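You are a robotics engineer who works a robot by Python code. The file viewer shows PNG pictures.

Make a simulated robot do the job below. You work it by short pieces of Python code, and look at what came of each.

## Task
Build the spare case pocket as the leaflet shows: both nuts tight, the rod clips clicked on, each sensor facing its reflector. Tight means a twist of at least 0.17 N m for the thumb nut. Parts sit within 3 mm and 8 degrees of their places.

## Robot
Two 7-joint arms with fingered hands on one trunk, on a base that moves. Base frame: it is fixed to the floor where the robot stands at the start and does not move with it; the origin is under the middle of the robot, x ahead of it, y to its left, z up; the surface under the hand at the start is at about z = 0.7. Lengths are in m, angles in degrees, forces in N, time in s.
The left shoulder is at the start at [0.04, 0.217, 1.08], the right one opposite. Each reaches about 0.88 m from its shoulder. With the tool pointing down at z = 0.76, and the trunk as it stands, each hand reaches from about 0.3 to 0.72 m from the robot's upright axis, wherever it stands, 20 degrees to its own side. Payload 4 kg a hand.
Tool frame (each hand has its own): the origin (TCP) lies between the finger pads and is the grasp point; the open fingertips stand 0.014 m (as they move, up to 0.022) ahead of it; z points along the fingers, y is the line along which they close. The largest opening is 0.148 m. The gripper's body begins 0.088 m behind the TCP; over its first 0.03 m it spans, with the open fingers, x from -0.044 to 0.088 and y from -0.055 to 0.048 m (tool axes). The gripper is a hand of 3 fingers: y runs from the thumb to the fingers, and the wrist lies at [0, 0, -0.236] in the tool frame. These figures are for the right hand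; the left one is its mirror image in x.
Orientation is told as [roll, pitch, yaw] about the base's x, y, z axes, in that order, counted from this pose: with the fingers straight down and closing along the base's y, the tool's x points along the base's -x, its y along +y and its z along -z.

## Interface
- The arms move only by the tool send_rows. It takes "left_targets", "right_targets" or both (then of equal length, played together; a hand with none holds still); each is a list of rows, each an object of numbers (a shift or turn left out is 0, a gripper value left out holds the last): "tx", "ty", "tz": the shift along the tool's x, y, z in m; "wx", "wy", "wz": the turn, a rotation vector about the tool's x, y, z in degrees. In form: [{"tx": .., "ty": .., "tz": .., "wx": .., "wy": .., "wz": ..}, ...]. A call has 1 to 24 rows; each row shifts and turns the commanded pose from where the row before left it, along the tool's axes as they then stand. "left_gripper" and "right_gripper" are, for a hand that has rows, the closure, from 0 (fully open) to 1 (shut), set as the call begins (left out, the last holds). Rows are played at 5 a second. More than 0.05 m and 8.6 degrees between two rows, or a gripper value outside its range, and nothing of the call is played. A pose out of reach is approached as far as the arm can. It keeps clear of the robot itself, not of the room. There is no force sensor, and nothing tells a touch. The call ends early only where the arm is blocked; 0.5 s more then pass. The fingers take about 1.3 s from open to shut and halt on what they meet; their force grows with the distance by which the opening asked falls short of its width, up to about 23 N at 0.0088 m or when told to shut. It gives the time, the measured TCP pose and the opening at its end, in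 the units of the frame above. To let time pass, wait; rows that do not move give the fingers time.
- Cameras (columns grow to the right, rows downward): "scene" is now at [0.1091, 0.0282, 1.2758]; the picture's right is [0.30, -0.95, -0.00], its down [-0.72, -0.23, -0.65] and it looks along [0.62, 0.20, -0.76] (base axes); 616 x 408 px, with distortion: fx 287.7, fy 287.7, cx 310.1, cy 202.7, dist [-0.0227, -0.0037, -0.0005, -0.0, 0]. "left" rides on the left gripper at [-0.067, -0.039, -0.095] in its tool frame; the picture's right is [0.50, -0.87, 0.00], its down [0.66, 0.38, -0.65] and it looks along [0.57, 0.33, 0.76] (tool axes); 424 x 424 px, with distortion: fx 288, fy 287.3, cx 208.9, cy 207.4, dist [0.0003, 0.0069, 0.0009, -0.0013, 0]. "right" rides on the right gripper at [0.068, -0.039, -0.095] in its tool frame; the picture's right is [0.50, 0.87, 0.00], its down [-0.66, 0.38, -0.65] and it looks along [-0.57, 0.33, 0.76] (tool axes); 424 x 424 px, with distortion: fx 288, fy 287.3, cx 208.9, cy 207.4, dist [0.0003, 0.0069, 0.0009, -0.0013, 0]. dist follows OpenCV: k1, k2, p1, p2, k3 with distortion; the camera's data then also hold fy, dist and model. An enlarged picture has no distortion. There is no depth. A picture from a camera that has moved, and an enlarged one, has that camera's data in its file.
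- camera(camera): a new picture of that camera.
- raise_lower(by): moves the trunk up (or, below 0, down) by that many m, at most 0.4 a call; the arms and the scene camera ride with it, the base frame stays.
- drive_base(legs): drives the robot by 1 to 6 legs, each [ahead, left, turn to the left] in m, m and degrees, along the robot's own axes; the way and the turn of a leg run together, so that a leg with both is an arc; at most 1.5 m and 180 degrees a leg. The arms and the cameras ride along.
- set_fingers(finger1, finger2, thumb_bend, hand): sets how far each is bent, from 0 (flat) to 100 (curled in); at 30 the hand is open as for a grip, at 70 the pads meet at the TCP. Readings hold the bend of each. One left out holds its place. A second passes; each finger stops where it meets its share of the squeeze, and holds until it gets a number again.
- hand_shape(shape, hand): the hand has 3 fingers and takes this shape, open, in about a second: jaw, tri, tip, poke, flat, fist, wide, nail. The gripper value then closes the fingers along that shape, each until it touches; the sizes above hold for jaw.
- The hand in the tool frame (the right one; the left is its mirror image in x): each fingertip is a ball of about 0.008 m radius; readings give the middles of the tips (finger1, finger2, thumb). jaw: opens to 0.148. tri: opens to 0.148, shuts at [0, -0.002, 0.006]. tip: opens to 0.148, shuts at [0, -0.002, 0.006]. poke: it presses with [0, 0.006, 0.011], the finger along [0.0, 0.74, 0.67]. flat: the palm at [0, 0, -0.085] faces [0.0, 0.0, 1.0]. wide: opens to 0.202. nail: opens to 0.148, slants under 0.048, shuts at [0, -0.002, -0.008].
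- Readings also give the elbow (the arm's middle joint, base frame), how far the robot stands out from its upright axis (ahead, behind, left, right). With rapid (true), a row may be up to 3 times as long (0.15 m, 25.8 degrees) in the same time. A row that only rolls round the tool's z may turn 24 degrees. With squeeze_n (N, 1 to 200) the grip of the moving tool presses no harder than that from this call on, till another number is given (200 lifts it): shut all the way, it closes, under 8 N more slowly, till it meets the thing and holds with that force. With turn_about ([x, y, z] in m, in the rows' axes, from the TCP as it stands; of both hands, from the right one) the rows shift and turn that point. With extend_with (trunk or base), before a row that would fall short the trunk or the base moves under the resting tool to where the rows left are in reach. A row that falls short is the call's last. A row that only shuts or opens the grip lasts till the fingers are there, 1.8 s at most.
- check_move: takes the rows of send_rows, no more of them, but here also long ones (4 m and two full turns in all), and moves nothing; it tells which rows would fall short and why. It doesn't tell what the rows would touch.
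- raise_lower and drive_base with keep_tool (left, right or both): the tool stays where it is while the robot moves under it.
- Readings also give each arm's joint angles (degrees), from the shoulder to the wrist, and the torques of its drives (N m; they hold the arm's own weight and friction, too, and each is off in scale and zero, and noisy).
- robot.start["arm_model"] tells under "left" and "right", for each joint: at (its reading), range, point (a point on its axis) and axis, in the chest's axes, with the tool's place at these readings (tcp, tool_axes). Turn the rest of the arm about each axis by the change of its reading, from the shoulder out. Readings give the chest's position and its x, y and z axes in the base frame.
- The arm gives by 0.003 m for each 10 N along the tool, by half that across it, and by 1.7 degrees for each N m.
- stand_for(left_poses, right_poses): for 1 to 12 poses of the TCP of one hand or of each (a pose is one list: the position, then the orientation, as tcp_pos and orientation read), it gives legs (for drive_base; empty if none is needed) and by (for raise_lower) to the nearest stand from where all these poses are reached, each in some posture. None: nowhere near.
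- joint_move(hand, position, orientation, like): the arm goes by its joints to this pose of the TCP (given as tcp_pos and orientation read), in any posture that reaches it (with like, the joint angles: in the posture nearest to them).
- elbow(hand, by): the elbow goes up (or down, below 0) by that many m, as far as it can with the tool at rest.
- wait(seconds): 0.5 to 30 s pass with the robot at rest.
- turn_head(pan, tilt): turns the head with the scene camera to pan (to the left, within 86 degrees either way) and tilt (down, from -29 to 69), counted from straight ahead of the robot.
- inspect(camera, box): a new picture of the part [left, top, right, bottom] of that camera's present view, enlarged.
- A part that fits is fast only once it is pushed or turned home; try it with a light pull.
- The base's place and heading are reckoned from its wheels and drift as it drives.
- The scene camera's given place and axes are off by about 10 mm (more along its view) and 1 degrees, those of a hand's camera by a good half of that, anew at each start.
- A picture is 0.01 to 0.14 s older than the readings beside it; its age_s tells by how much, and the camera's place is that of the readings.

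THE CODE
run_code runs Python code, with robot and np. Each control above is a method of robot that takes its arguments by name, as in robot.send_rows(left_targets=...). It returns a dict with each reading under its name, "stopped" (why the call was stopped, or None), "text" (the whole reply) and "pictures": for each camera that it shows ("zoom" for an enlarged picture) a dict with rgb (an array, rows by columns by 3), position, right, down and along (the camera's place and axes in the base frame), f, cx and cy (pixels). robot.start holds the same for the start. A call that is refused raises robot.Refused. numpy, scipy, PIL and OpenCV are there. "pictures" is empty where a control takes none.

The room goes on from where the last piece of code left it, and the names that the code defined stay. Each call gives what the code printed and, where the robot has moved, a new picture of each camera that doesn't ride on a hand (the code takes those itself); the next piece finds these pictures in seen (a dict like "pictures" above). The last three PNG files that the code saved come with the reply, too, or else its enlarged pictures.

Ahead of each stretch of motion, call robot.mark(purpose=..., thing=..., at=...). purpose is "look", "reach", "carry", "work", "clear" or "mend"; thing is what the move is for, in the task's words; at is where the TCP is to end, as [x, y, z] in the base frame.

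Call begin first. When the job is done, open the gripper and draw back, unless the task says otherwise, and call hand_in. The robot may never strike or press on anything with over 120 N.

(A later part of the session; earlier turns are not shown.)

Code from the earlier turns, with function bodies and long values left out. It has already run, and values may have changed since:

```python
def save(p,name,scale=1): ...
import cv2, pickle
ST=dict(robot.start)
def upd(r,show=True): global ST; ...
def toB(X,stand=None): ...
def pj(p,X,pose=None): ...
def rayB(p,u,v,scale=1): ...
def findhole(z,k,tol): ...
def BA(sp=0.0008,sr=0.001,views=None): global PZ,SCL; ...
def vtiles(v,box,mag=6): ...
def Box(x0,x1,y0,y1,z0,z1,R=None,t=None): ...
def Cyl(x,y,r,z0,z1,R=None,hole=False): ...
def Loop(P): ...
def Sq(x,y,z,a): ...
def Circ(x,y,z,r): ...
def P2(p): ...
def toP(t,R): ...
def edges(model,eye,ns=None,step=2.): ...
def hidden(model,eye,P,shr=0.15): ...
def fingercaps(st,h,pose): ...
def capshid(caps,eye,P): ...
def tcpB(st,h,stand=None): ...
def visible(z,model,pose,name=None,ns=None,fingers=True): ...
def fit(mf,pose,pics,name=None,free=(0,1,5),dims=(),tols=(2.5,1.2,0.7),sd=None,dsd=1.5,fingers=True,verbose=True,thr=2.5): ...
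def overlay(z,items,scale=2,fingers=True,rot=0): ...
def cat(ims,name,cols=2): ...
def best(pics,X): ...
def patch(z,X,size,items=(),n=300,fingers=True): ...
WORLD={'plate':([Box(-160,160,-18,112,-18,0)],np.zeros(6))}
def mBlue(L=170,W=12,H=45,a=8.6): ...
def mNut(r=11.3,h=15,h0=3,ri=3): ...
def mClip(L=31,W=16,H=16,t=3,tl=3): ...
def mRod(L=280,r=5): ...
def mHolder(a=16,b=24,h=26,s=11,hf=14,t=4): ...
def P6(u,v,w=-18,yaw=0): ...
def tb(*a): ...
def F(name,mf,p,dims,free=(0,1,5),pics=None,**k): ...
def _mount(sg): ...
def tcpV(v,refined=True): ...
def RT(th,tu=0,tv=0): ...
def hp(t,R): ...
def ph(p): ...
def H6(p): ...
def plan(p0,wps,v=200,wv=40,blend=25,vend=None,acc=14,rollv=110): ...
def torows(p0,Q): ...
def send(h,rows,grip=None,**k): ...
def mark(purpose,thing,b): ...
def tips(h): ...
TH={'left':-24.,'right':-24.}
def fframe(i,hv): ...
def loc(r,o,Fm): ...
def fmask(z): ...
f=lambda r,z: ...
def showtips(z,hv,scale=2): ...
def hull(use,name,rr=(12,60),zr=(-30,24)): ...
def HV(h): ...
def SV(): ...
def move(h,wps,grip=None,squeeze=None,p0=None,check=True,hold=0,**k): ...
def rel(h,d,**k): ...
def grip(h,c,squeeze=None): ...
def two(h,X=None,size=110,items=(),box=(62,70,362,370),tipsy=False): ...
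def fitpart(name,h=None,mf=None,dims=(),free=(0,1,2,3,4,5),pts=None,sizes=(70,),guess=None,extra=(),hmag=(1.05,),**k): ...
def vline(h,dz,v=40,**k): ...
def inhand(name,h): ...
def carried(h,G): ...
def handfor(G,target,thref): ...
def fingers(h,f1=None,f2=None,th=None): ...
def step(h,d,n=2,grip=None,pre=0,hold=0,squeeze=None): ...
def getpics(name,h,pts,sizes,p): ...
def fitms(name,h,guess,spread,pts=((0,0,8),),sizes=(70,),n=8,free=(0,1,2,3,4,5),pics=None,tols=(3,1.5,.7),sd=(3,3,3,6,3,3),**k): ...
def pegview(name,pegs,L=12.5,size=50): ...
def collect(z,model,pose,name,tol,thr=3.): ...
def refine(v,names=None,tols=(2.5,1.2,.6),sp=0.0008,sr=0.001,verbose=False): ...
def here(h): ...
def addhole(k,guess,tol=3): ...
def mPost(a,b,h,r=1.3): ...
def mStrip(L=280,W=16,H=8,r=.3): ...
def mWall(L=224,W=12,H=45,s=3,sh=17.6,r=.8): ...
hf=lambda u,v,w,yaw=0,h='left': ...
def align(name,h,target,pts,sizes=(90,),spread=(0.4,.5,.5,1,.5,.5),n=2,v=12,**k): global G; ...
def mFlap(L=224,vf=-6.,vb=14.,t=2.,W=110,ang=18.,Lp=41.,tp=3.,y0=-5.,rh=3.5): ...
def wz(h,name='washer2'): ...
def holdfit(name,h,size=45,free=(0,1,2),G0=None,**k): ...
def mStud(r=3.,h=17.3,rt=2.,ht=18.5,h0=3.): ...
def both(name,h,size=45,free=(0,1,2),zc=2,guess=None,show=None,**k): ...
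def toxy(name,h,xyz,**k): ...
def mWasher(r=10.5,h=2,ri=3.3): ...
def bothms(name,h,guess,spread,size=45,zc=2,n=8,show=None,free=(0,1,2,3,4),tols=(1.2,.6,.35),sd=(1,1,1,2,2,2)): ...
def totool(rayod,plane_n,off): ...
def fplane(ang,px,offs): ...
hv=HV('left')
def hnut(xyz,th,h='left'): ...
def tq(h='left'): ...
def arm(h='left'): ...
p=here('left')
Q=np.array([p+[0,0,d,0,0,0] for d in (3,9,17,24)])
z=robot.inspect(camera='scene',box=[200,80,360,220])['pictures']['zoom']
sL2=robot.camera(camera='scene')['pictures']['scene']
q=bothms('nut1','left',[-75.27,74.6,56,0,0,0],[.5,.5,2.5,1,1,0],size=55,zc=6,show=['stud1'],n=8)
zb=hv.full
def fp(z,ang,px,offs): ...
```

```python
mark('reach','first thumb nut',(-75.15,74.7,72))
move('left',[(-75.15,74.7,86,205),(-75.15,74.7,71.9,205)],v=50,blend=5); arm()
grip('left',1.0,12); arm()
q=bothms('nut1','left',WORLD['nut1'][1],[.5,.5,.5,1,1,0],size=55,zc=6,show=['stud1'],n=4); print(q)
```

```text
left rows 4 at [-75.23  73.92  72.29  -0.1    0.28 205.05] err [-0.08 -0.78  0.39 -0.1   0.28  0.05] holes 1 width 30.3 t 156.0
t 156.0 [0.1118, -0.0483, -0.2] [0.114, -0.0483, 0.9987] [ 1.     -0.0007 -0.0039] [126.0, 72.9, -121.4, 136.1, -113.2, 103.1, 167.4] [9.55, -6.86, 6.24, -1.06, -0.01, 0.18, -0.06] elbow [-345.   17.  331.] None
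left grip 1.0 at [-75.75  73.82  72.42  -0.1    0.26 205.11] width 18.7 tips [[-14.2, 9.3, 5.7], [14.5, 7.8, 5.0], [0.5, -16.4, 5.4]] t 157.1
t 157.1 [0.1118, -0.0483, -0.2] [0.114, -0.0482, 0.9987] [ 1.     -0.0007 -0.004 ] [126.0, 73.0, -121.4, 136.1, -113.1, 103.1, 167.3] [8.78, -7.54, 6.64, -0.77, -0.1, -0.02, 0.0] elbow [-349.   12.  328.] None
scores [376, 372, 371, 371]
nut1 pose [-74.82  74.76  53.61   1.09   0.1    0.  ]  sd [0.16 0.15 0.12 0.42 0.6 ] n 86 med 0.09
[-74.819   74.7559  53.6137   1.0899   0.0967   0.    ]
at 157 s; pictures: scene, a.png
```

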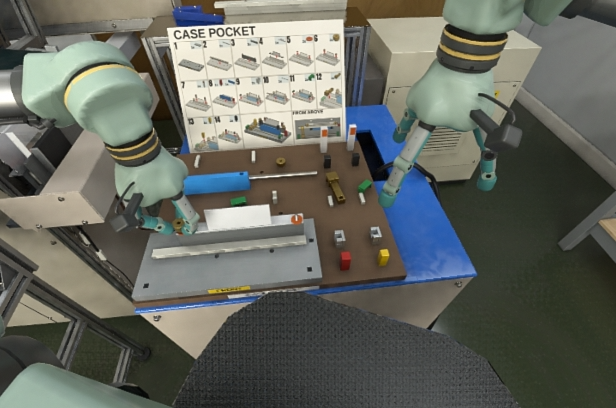

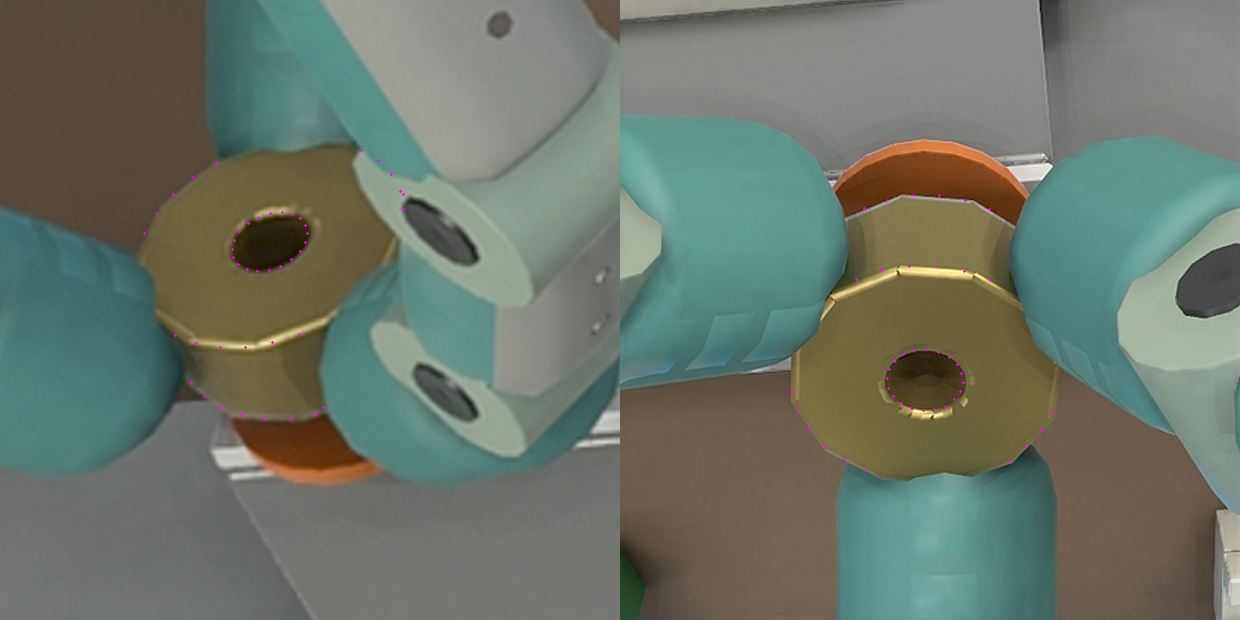

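```python
def twist(h,deg,dz,d0=(0,0,0),per=22.,squeeze=None,grip=None,pre=0):
    """clockwise roll by deg with dz mm of feed; d0 = small board-frame shift made in the first row"""
    p=here(h); rows=[{}]*pre; rem=deg; sg=np.sign(deg)
    if np.any(np.array(d0)!=0):
        Q=np.array([p+np.r_[d0,0,0,-sg*7.]]); rows+=torows(p,Q); rem-=sg*7
    n=int(np.ceil(abs(rem)/per))
    rows+=[{'wz':rem/n,'tz':dz*1e-3/n} for _ in range(n)]
    r=robot.check_move(**{h+'_targets':rows[:24]})
    if not r['text'].startswith('every row'): print(r['text']); return
    send(h,rows,grip,**({'squeeze_n':squeeze} if squeeze else {})); TH[h]=p[5]-deg; q=here(h)
    print(h,'twist',deg,'at',np.round(q,2),'tips',np.round(tips(h),1).tolist()); arm(h); return q
mark('work','first thumb nut',(-75.15,74.7,71))
try:
    twist('left',325,1.0,d0=(.5,.7,-.5))
except robot.Refused as e: print(e)
q=bothms('nut1','left',WORLD['nut1'][1],[.5,.5,1.5,1,1,0],size=55,zc=6,show=['stud1'],n=6); print(q)
```

```text
left twist 325 at [ -75.46   74.42   70.86   -0.21   -0.04 -120.18] tips [[-14.7, 8.4, 6.7], [13.0, 7.3, 4.3], [0.4, -15.3, 4.2]]
t 160.8 [0.1118, -0.0483, -0.2] [0.114, -0.0476, 0.9996] [ 1.     -0.0006 -0.0035] [128.3, 72.6, -124.8, 136.0, -112.3, 101.1, -157.6] [8.8, -7.7, 6.28, -1.01, 0.05, -0.45, -0.04] elbow [-346.   13.  335.] None
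scores [307, 307, 307, 307, 304, 303]
nut1 pose [-75.06  75.79  52.39   0.85   0.47   0.  ]  sd [0.22 0.24 0.28 0.5  0.79] n 67 med 0.11
[-75.0602  75.7929  52.3892   0.854    0.4697   0.    ]
at 161 s; pictures: scene, a.png
```

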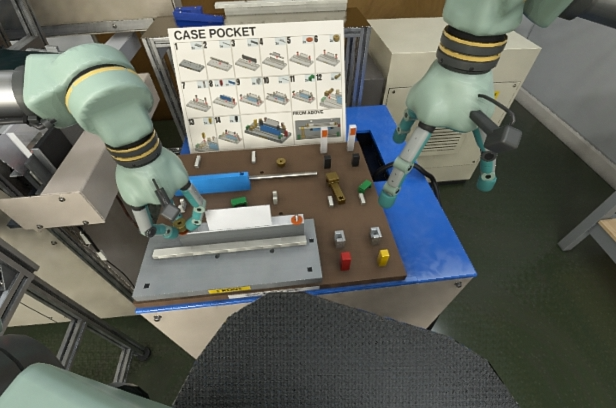

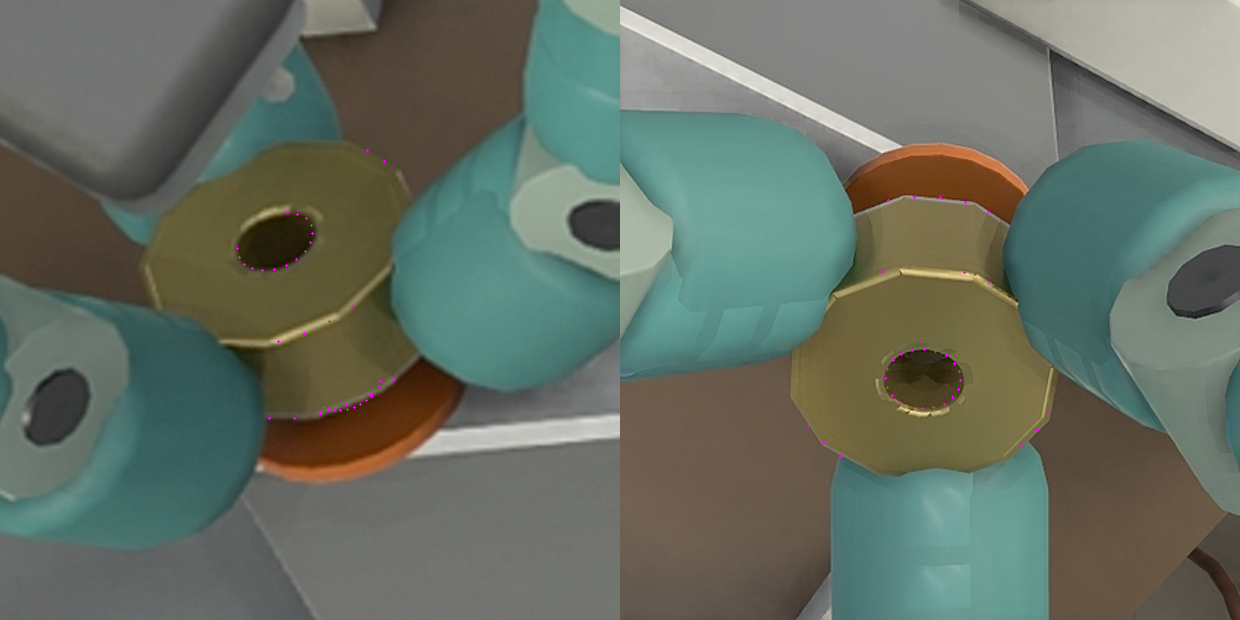

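```python
def rewind(h,deg,xyw,c=0.835,lift=12.):
    """open, lift over the blade, roll back by deg, come down at xyw"""
    p=here(h); xyw=np.array(xyw,float); n=int(np.ceil((deg-16)/23.)); th=p[5]
    A=np.array([p+[0,0,lift*.45,0,0,0],np.r_[xyw[:2],p[2]+lift,p[3:5],th+8]])
    rows=[{}]+torows(p,A)+[{'wz':-(deg-16)/n}]*n
    dz=p[2]+lift-xyw[2]; rows+=[{'wz':-8,'tz':dz*.5e-3},{'tz':dz*.5e-3}]
    r=robot.check_move(**{h+'_targets':rows})
    if not r['text'].startswith('every row'): print(r['text']); raise RuntimeError
    send(h,rows,c); TH[h]=th+deg; q=here(h); print(h,'rewind at',np.round(q,2),'tips',np.round(tips(h),1).tolist()); arm(h); return q
C1=np.array([-75.2,74.7])
mark('work','first thumb nut',(-75.15,74.7,70))
p=rewind('left',325,[*C1,70.9])
grip('left',1.0,12); p=here('left')
d0=np.r_[np.clip(C1-p[:2],-1,1)*.7,0]
twist('left',325,0.9,d0=d0)
q=bothms('nut1','left',WORLD['nut1'][1],[.5,.5,1.5,1,1,0],size=55,zc=6,show=['stud1'],n=6); print(q)
def nutw(name,h,C):
    """height of a nut known to sit upright on its stud"""
    m,p=WORLD[name]; X=np.r_[C,p[2]+6]; pics=[SV().span(X,55),HV(h).span(X,55)]; out=[]
    for z in pics+[None]:
        q,_=fit(m,np.r_[C,p[2],0,0,0],[z] if z else pics,name,free=(2,),tols=(1.5,.7,.35),verbose=False); out.append(round(q[2],2))
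    WORLD[name]=(m,q); print(name,'bottom at',out); return q[2]
nutw('nut1','left',C1)
```

```text
left rewind at [-74.53  74.36  70.65  -0.05   0.03 204.85] tips [[-17.1, 9.8, 5.5], [17.4, 9.8, 5.1], [0.1, -19.5, 6.0]]
t 165.5 [0.1118, -0.0483, -0.2] [0.1133, -0.0479, 0.9974] [ 1.     -0.0007 -0.0039] [108.7, 74.8, -101.2, 136.0, -118.1, 111.3, 163.9] [8.69, -3.64, 6.27, -0.43, -0.04, 0.01, -0.05] elbow [-348.   21.  298.] None
left grip 1.0 at [-74.47  74.69  70.04  -0.1    0.06 204.76] width 16.4 tips [[-13.6, 7.7, 6.2], [13.5, 8.2, 6.3], [0.5, -16.9, 6.4]] t 167.0
left twist 325 at [ -74.88   74.62   69.     -0.03    0.03 -120.31] tips [[-15.0, 8.0, 6.5], [12.2, 7.3, 6.2], [0.1, -16.2, 5.6]]
t 171.0 [0.1118, -0.0483, -0.2] [0.1146, -0.0481, 1.0004] [ 1.     -0.0007 -0.0034] [128.7, 72.3, -125.9, 136.2, -112.4, 100.1, -156.9] [9.74, -9.08, 7.39, -1.13, 0.17, -0.87, -0.09] elbow [-347.   13.  336.] None
scores [318, 317, 316, 315, 315, 312]
nut1 pose [-74.91  75.54  51.87   0.45   0.53   0.  ]  sd [0.2  0.23 0.27 0.51 0.7 ] n 67 med 0.09
[-74.9062  75.5429  51.8661   0.4463   0.5279   0.    ]
nut1 bottom at [np.float64(52.13), np.float64(52.53), np.float64(52.41)]
at 171 s; pictures: scene, a.png
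```

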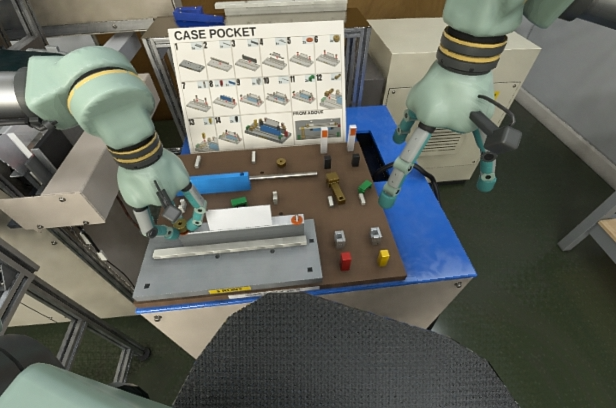

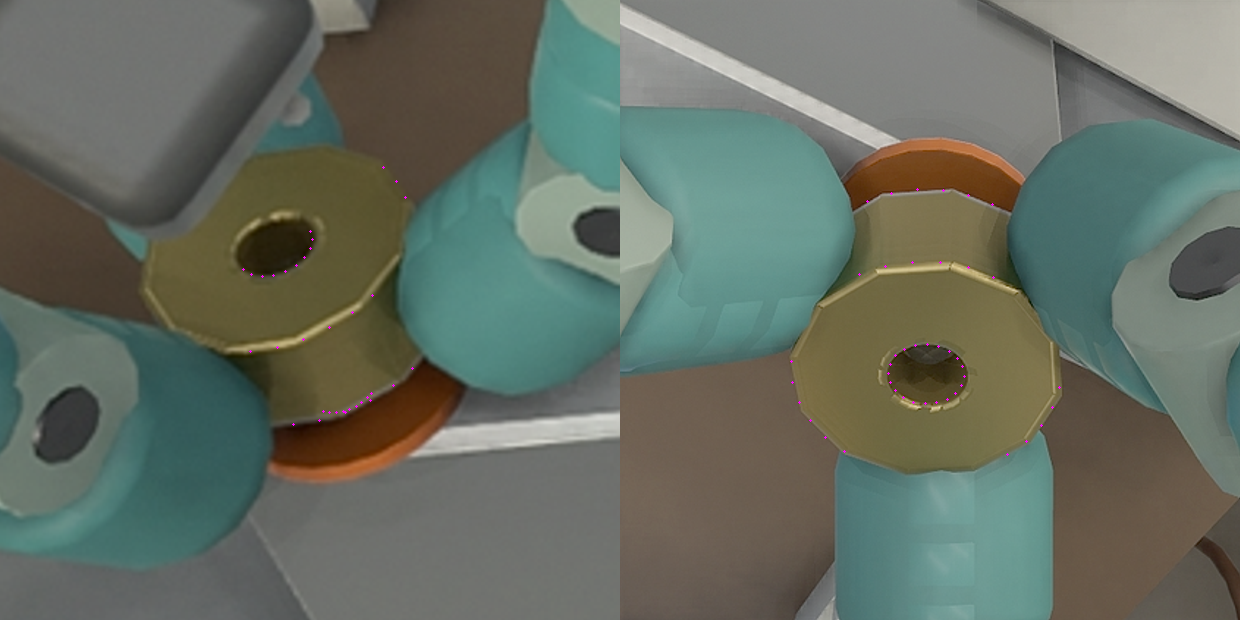

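```python
p=rewind('left',320,[*C1,70.6])
grip('left',1.0,12); p=here('left')
d0=np.r_[np.clip(C1-p[:2],-1,1)*.7,0]
twist('left',320,0.6,d0=d0)
q=bothms('nut1','left',WORLD['nut1'][1],[.5,.5,1.0,1,1,0],size=55,zc=6,show=['stud1'],n=4); print(q)
nutw('nut1','left',C1)
```

```text
left rewind at [-74.99  74.54  70.65  -0.2    0.04 199.91] tips [[-17.8, 9.7, 5.9], [18.7, 9.0, 5.7], [0.7, -20.0, 5.8]]
t 176.0 [0.1118, -0.0483, -0.2] [0.1144, -0.0482, 1.0022] [ 1.     -0.0007 -0.0039] [105.0, 75.1, -98.0, 136.0, -119.3, 111.9, 158.7] [8.39, -3.01, 6.22, -0.75, -0.02, 0.01, -0.08] elbow [-350.   19.  295.] None
left grip 1.0 at [-74.78  74.64  70.64  -0.24   0.07 199.85] width 16.2 tips [[-15.5, 7.5, 6.3], [14.7, 7.2, 6.3], [-0.3, -16.9, 6.4]] t 176.8
left twist 320 at [ -74.94   75.04   69.48    0.16   -0.07 -120.48] tips [[-15.5, 7.5, 6.3], [12.9, 8.5, 6.2], [0.2, -16.8, 6.4]]
t 180.5 [0.1118, -0.0483, -0.2] [0.1138, -0.0481, 0.9995] [ 1.     -0.0007 -0.0037] [129.0, 72.5, -125.7, 136.1, -112.4, 100.4, -157.4] [9.76, -8.1, 7.06, -1.25, -0.06, -0.57, -0.04] elbow [-350.   11.  337.] None
scores [329, 328, 328, 326]
nut1 pose [-74.86  75.57  51.21  -0.49   0.87   0.  ]  sd [0.19 0.24 0.26 0.56 0.67] n 72 med 0.10
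[-74.8606  75.5736  51.2135  -0.4922   0.8654   0.    ]
nut1 bottom at [np.float64(51.84), np.float64(52.04), np.float64(51.97)]
at 181 s; pictures: scene, a.png
```

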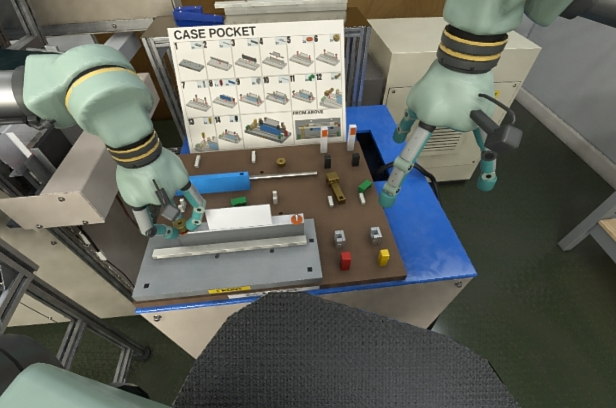

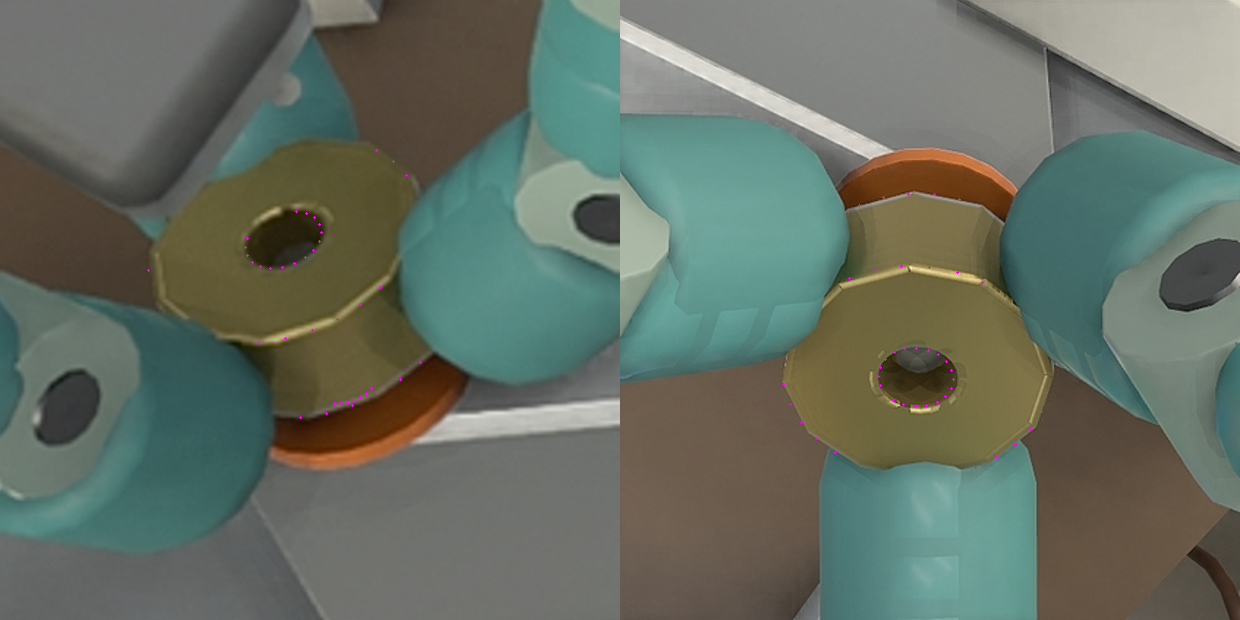

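```python
p=rewind('left',320,[*C1,69.6])
grip('left',1.0,12); p=here('left'); h0=HV('left').span(np.r_[C1,62],50)
d0=np.r_[np.clip(C1-p[:2],-1,1)*.7,0]
twist('left',320,0.5,d0=d0)
q=bothms('nut1','left',WORLD['nut1'][1],[.5,.5,1.0,1,1,0],size=55,zc=6,show=['stud1'],n=4); print(q)
nutw('nut1','left',C1); h1=HV('left').span(np.r_[C1,62],50)
cat([patch(z,np.r_[C1,62],45,[],620) for z in (h0,h1)],'b.png')
```

```text
left rewind at [-75.05  74.6   71.38  -0.13  -0.04 199.73] tips [[-17.7, 8.6, 5.9], [17.7, 9.7, 5.4], [0.7, -18.8, 5.8]]
t 185.4 [0.1118, -0.0483, -0.2] [0.1141, -0.0485, 0.9997] [ 1.     -0.0007 -0.0039] [104.7, 75.1, -96.6, 135.9, -119.2, 113.1, 157.9] [8.35, -3.85, 6.01, -0.66, 0.0, 0.02, -0.04] elbow [-349.   19.  293.] None
left grip 1.0 at [-75.07  74.58  71.23  -0.17  -0.04 199.6 ] width 18.8 tips [[-15.5, 7.3, 6.1], [14.0, 8.1, 5.3], [0.2, -17.7, 5.7]] t 186.2
left twist 320 at [ -74.77   75.19   70.08    0.21   -0.18 -120.55] tips [[-15.5, 7.3, 6.1], [12.5, 8.4, 4.9], [0.0, -15.4, 5.4]]
t 189.9 [0.1118, -0.0483, -0.2] [0.1144, -0.0485, 1.0023] [ 1.     -0.0006 -0.0036] [127.4, 72.8, -124.5, 136.2, -113.1, 100.5, -157.4] [10.04, -7.84, 6.9, -0.86, 0.01, -0.4, -0.11] elbow [-348.   15.  337.] None
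scores [310, 299, 296, 288]
nut1 pose [-75.17  75.68  50.    -1.7    1.41   0.  ]  sd [0.21 0.25 0.26 0.59 0.74] n 70 med 0.12
[-75.1683  75.6829  49.9956  -1.6962   1.4069   0.    ]
nut1 bottom at [np.float64(51.21), np.float64(51.55), np.float64(51.52)]
at 190 s; pictures: scene, a.png, b.png
```

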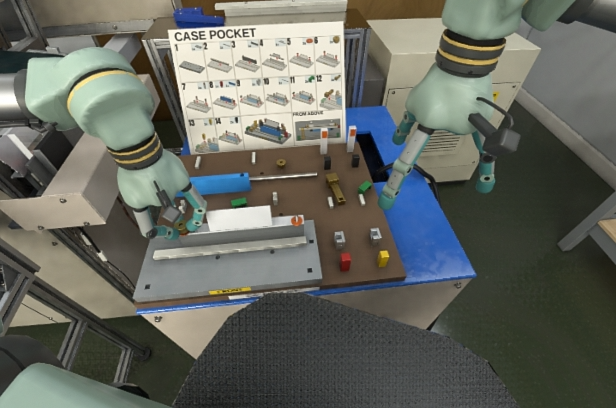

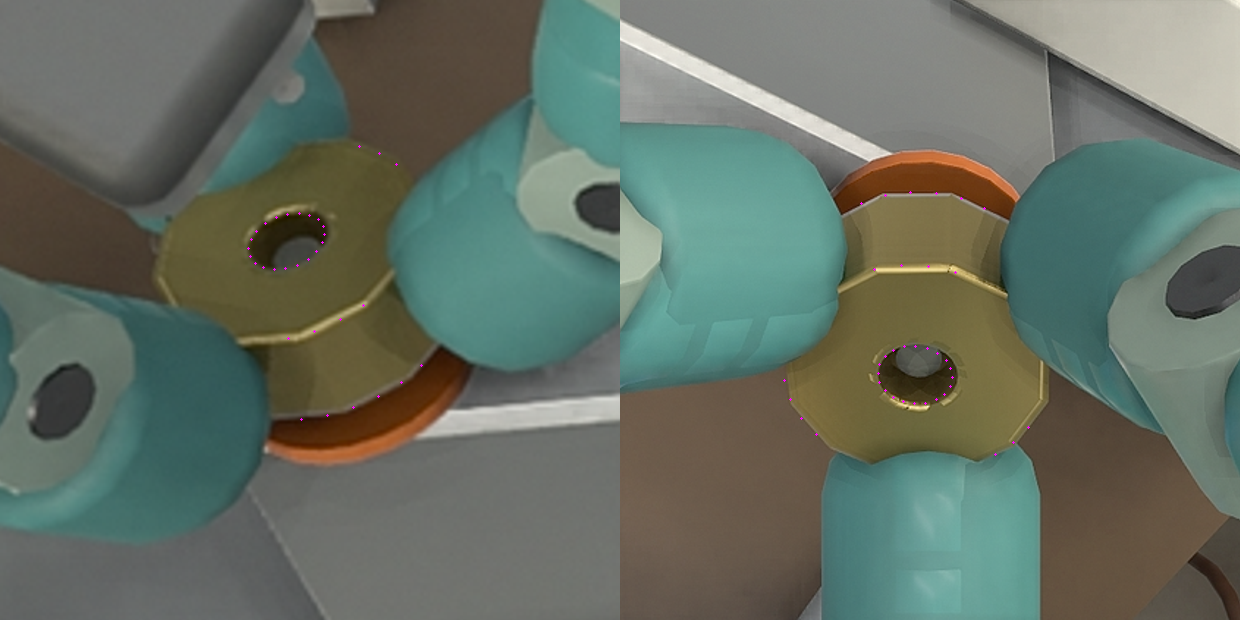

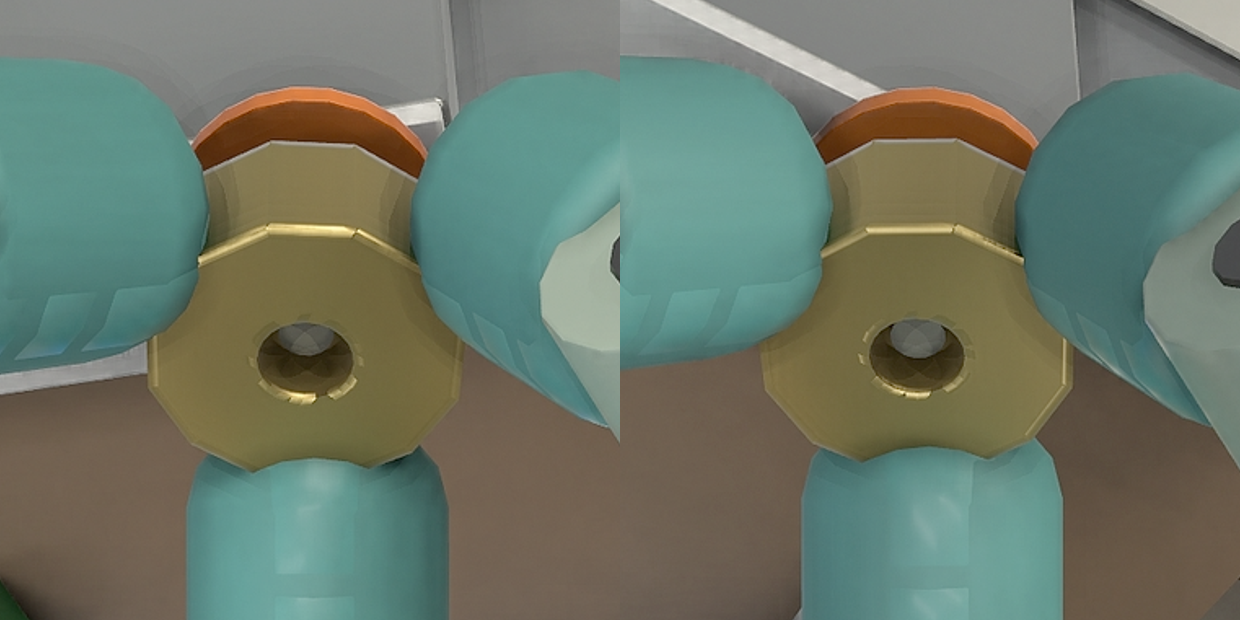

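```python
p=rewind('left',320,[*C1,68.6],c=0.81)
grip('left',1.0,14); p=here('left'); h0=HV('left').span(np.r_[C1,62],50); arm()
d0=np.r_[np.clip(C1-p[:2],-1,1)*.7,0]
twist('left',120,0.2,d0=d0)
nutw('nut1','left',C1); h1=HV('left').span(np.r_[C1,62],50)
cat([patch(z,np.r_[C1,62],45,[],620) for z in (h0,h1)],'b.png')
```

```text
left rewind at [-75.55  74.16  69.93  -0.12   0.05 199.34] tips [[-18.6, 11.1, 5.9], [19.0, 11.5, 6.5], [-0.1, -22.2, 6.1]]
t 194.9 [0.1118, -0.0483, -0.2] [0.1138, -0.0487, 1.0012] [ 1.     -0.0007 -0.0039] [103.6, 75.2, -96.2, 136.1, -119.7, 112.8, 157.7] [8.81, -2.57, 6.07, -0.51, -0.02, 0.0, -0.07] elbow [-350.   18.  293.] None
left grip 1.0 at [-75.46  74.14  69.33  -0.1    0.08 199.26] width 18.6 tips [[-14.8, 8.2, 5.1], [13.8, 8.9, 5.0], [0.0, -15.7, 5.6]] t 195.8
t 195.8 [0.1118, -0.0483, -0.2] [0.1138, -0.0486, 1.0012] [ 1.     -0.0006 -0.0039] [103.5, 75.2, -96.2, 136.2, -119.8, 112.8, 157.7] [8.79, -3.6, 6.32, -0.68, -0.09, -0.14, -0.02] elbow [-347.   19.  294.] None
left twist 120 at [-75.55  76.72  68.92  -0.12  -0.07  79.31] tips [[-15.3, 9.5, 5.2], [13.8, 8.9, 5.0], [-0.2, -14.8, 4.7]]
t 197.8 [0.1118, -0.0484, -0.2] [0.1148, -0.0498, 1.0] [ 1.     -0.0008 -0.0043] [112.9, 74.6, -107.2, 136.0, -117.0, 108.3, 39.5] [9.16, -3.97, 6.05, -1.09, -0.07, 0.6, -0.11] elbow [-347.   16.  310.] None
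nut1 bottom at [np.float64(50.11), np.float64(49.59), np.float64(49.79)]
at 198 s; pictures: scene, b.png
```

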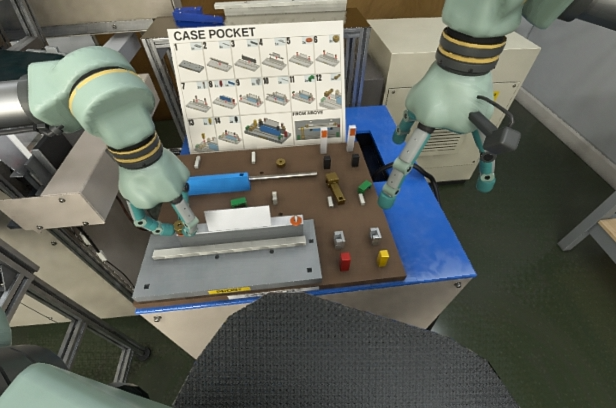

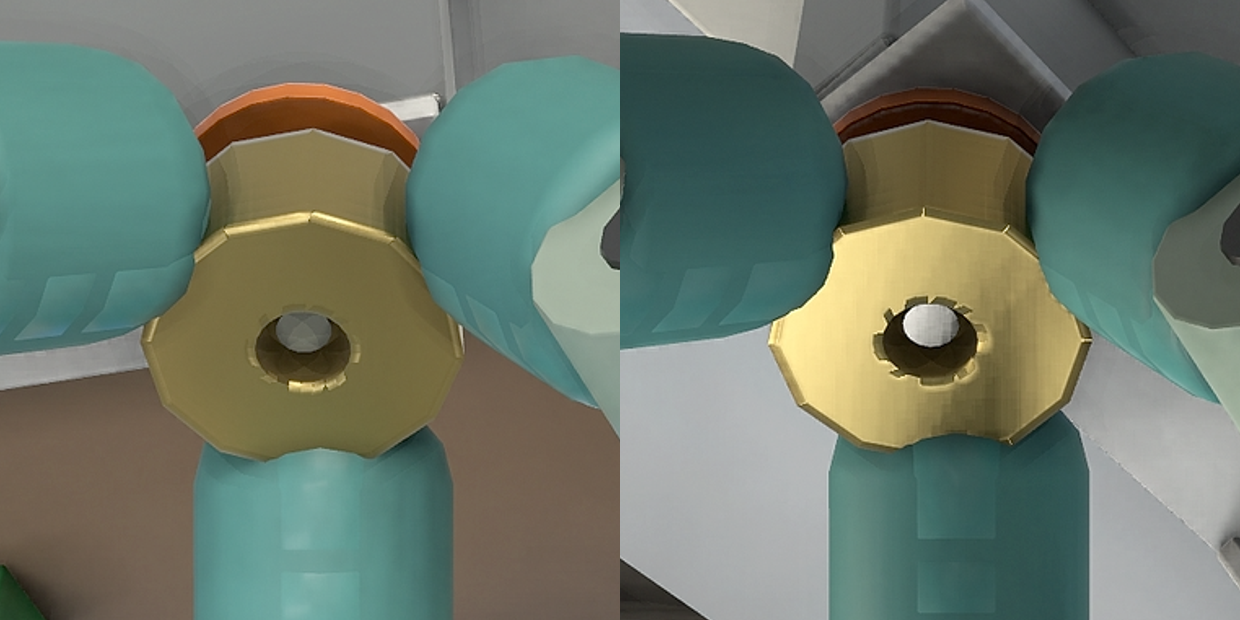

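```python
C1=np.array([-75.15,75.3]); h0=h1
twist('left',120,0.2,d0=(.2,-1.0,0))
nutw('nut1','left',C1); h1=HV('left').span(np.r_[C1,62],50)
cat([patch(z,np.r_[C1,62],45,[],620) for z in (h0,h1)],'b.png')
```

```text
left twist 120 at [-74.24  75.21  68.87  -0.14  -0.21 -40.39] tips [[-14.0, 9.7, 5.7], [13.8, 6.2, 4.6], [-0.2, -14.8, 4.7]]
t 199.8 [0.1118, -0.0483, -0.2] [0.1135, -0.0467, 0.9982] [ 1.     -0.0005 -0.0038] [123.8, 73.5, -119.7, 136.2, -113.8, 103.0, -78.1] [8.76, -7.42, 7.18, -0.99, -0.11, -0.14, -0.15] elbow [-352.   13.  326.] None
nut1 bottom at [np.float64(50.54), np.float64(49.86), np.float64(50.39)]
at 200 s; pictures: scene, b.png
```

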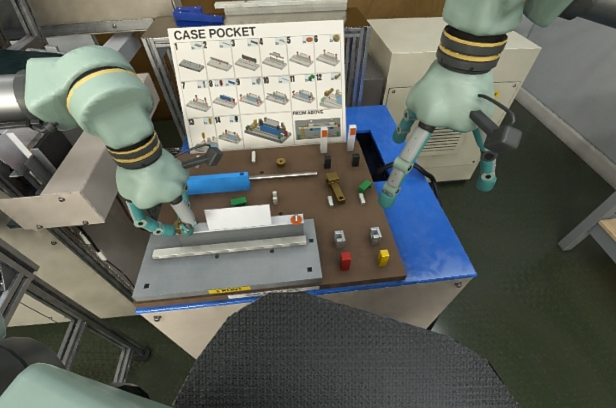

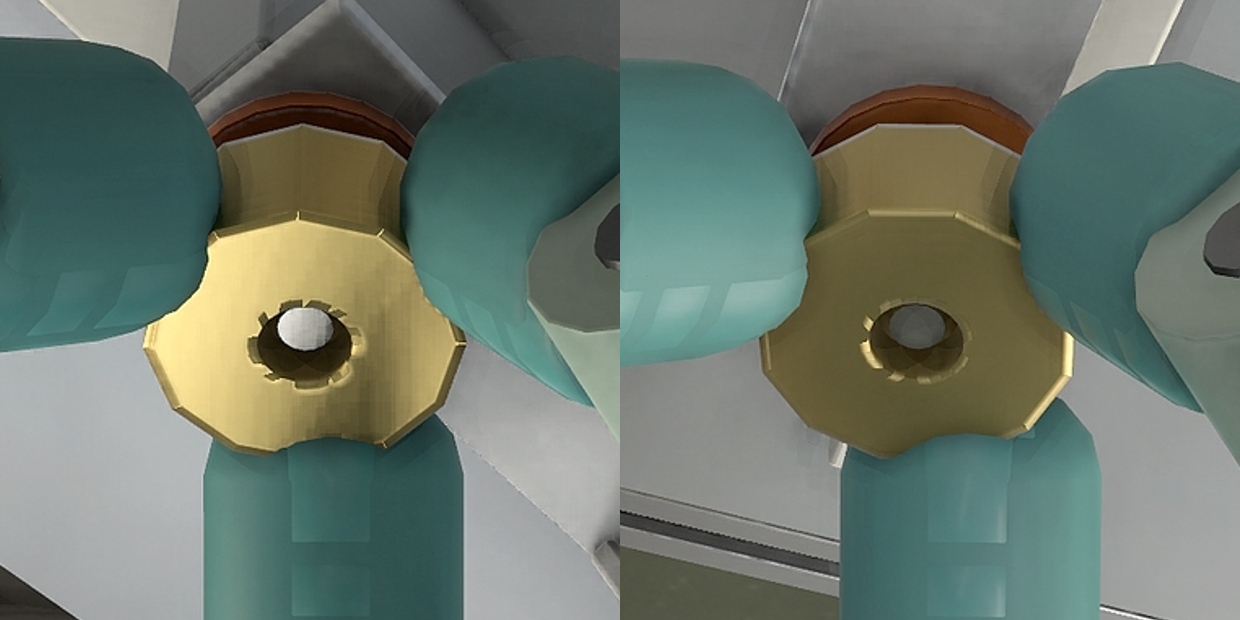

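```python
def gon(r,z): a=np.radians(np.arange(12)*30.); return np.c_[r*np.cos(a),r*np.sin(a),np.full(12,z)]
def nutyaw(name,h,C,w):
    hv=HV(h); X=np.r_[C,w+14]; z=hv.span(X,45); o,_=hv.pose()
    g=cv2.GaussianBlur(z['rgb'].astype(np.float32),(0,0),1.0); gx=cv2.Sobel(g,cv2.CV_32F,1,0); gy=cv2.Sobel(g,cv2.CV_32F,0,1); E=np.sqrt((gx**2+gy**2).sum(2)); E=np.minimum(E,np.percentile(E,97))
    best=[]
    s=np.linspace(.1,.9,7)[:,None,None]
    for yaw in np.arange(0,30,1.):
        a=np.radians(np.arange(13)*30.+yaw); V=np.c_[11.35*np.cos(a),11.35*np.sin(a),np.full(13,15.7)]; Pp=(V[:-1]*(1-s)+V[1:]*s).reshape(-1,3)+np.r_[C,w]
        uv=pj(z,Pp); b=0
        for dx in np.arange(-14,15,1.):
            for dy in np.arange(-14,15,1.):
                sc=E[np.clip(np.round(uv[:,1]+dy).astype(int),0,E.shape[0]-1),np.clip(np.round(uv[:,0]+dx).astype(int),0,E.shape[1]-1)].mean()
                b=max(b,sc)
        best.append(b)
    best=np.array(best); return float(np.argmax(best)),z
y0,h0=nutyaw('nut1','left',C1,50.3); print('yaw',y0)
mark('work','first thumb nut',(-75.15,75.3,68.8))
send('left',[{},{},{'wz':8.},{'wz':8.},{'wz':6.}],1.0,squeeze_n=200); TH['left']-=22; arm(); print(here('left'),tips('left'))
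y1,h1=nutyaw('nut1','left',C1,50.3); print('yaw',y1)
cat([patch(z,np.r_[C1,62],45,[],620) for z in (h0,h1)],'b.png')
```

```text
yaw 4.0
t 201.4 [0.1118, -0.0483, -0.2] [0.1134, -0.0464, 0.9982] [ 1.     -0.0006 -0.0037] [124.4, 73.3, -120.5, 136.3, -113.8, 102.6, -99.7] [9.69, -7.67, 7.44, -0.85, -0.09, -0.61, -0.27] elbow [-352.   13.  326.] None
[-74.3743  74.9524  68.472   -0.0696  -0.1383 -62.1473] [[-13.   10.6   4.9]
 [ 13.1   6.6   5.3]
 [  0.6 -13.8   5.6]]
yaw 15.0
at 201 s; pictures: scene, b.png
```

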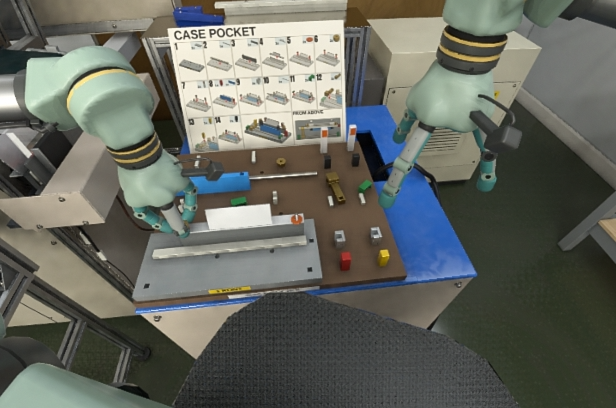

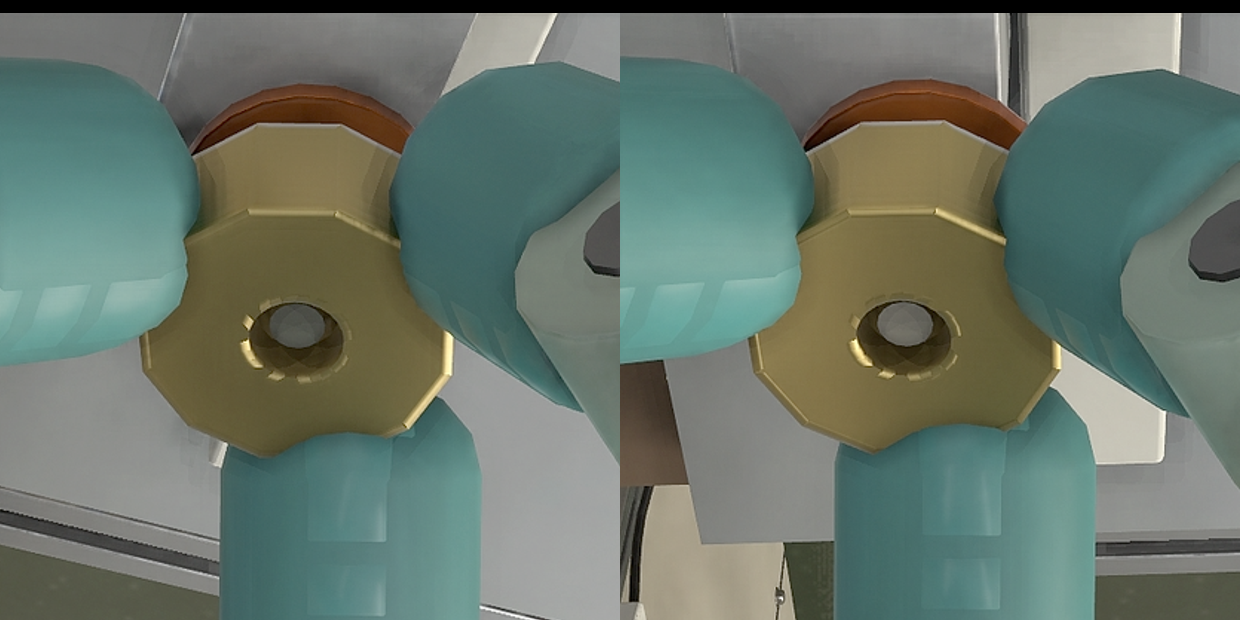

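```python
h0=h1
send('left',[{'wz':8.},{'wz':8.},{'wz':4.}]); TH['left']-=20; arm(); print(here('left'),tips('left'))
y1,h1=nutyaw('nut1','left',C1,50.3); print('yaw',y1)
print([robot.camera(camera='left').get('left_joint torques') for _ in range(4)])
cat([patch(z,np.r_[C1,62],45,[],620) for z in (h0,h1)],'b.png')
```

```text
t 202.6 [0.1118, -0.0483, -0.2] [0.1134, -0.0464, 0.9982] [ 1.     -0.0006 -0.0037] [125.0, 73.4, -121.3, 136.1, -113.5, 102.4, -119.6] [9.37, -8.39, 7.43, -1.07, -0.13, -0.61, -0.41] elbow [-350.   13.  325.] None
[-74.3301  74.9395  68.551   -0.2401  -0.1915 -81.8357] [[-13.7  11.1   5.6]
 [ 13.5   5.1   4.5]
 [  0.6 -13.8   5.6]]
yaw 0.0
[None, None, None, None]
at 203 s; pictures: scene, b.png
```

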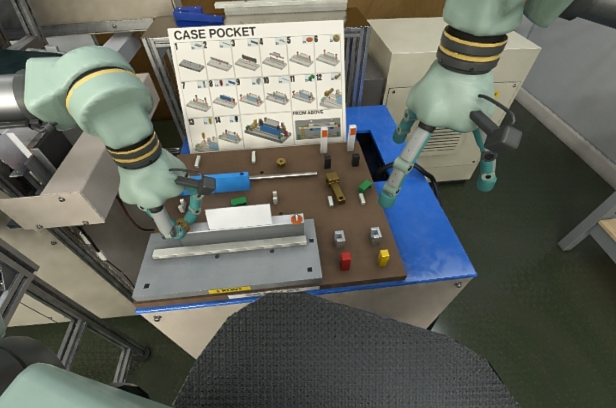

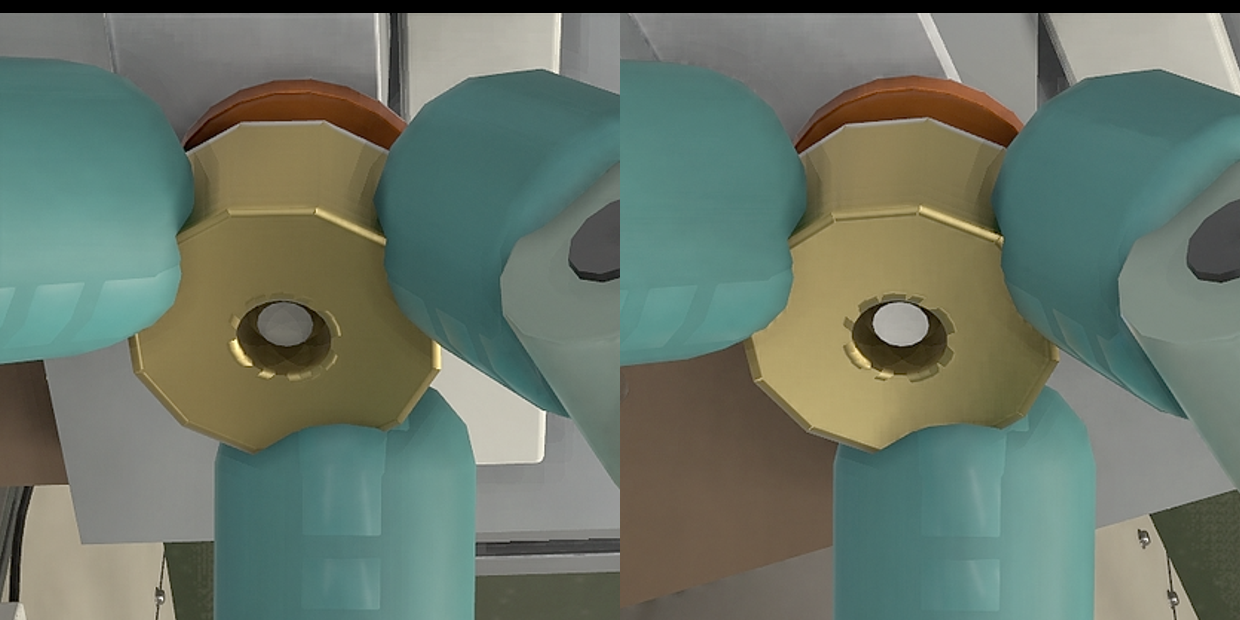

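```python
WORLD['nut1']=(WORLD['nut1'][0],np.r_[C1,50.2,0,0,0])
mark('clear','first thumb nut',(-72,85,100))
p=here('left')
wps=[p+[0,0,32,0,0,0],[-50,160,105,0,0,-45],[102.9,300.2,62,0,0,50],[102.9,300.2,32,0,0,60]]
Q=plan(p,wps,v=150,wv=42,blend=20); rows=[{}]*2+torows(p,Q); print(len(rows))
print(robot.check_move(left_targets=rows[:24])['text'][:300])
send('left',rows[:5],0.78,squeeze_n=10) if False else None
mark('reach','second thumb nut',(102.9,300.2,0))
send('left',rows,0.78,squeeze_n=10); TH['left']=60; arm(); print(here('left'))
q=bothms('nut2','left',WORLD['nut2'][1],[.5,.5,.2,0,0,0],size=70,zc=8,n=3,free=(0,1)); print(q)
print(nutyaw('nut2','left',q[:2],-18)[0])
```

```text
22
every row is in reach
left fingertips at the last pose, as now bent (base frame): [[0.702, 0.23, 0.763], [0.705, 0.202, 0.763], [0.725, 0.213, 0.763]]
t 208.5 [0.1118, -0.0483, -0.2] [0.1155, -0.0485, 0.9979] [ 1.     -0.0007 -0.0051] [99.3, 34.3, -106.5, 71.8, -109.7, 98.3, -0.5] [18.88, -1.68, 6.75, -1.47, -0.03, 0.0, -0.07] elbow [-121.  134.  308.] None
[103.6812 299.0855  33.4657   0.2643   0.4092  59.4445]
scores [409, 406, 390]
nut2 pose [102.88 299.81 -17.98   0.     0.     0.  ]  sd [0.04 0.04] n 142 med 0.17
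[102.8836 299.8073 -17.9826   0.       0.       0.    ]
17.0
at 208 s; pictures: scene, a.png
```

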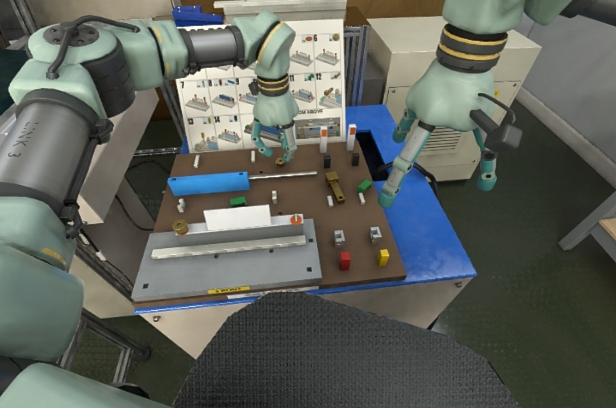

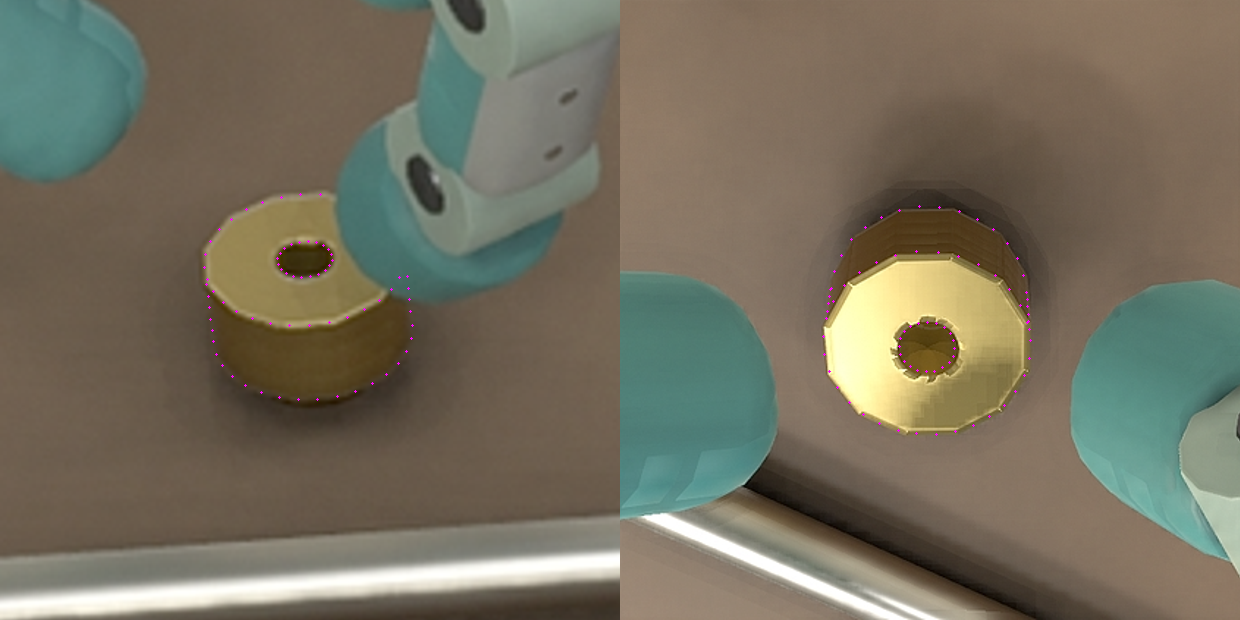

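```python
move('left',[(102.9,299.8,14,62),(102.9,299.8,-0.4,62)],v=50,blend=4)
grip('left',1.0,10); p=here('left')
q=bothms('nut2','left',[p[0],p[1],-18,0,0,0],[1.5,1.5,.2,0,0,0],size=55,zc=8,n=4,free=(0,1,2,3,4)); print(q)
G=inhand('nut2','left'); print(G)
```

```text
left rows 4 at [102.67 299.83  -0.37   0.    -0.14  62.12] err [-0.23  0.03  0.03  0.   -0.14  0.12] holes 2 width 33.4 t 209.7
left grip 1.0 at [103.2  298.76  -0.74   0.04  -0.16  62.04] width 20.5 tips [[-15.1, 8.4, 4.6], [14.0, 6.6, 4.6], [-0.2, -16.3, 4.8]] t 210.9
scores [292, 291, 270, 256]
nut2 pose [103.49 298.84 -17.05  -0.87  -2.35   0.  ]  sd [0.19 0.13 0.06 0.48 0.72] n 86 med 0.14
[103.4878 298.8392 -17.0478  -0.8723  -2.348    0.    ]
(array([ 0.1809, -0.1775, 16.3132]), array([[ 0.8825, -0.4686, -0.0412],
       [-0.4688, -0.8833,  0.0039],
       [-0.0382,  0.0158, -0.9991]]))
at 211 s; pictures: scene, a.png
```

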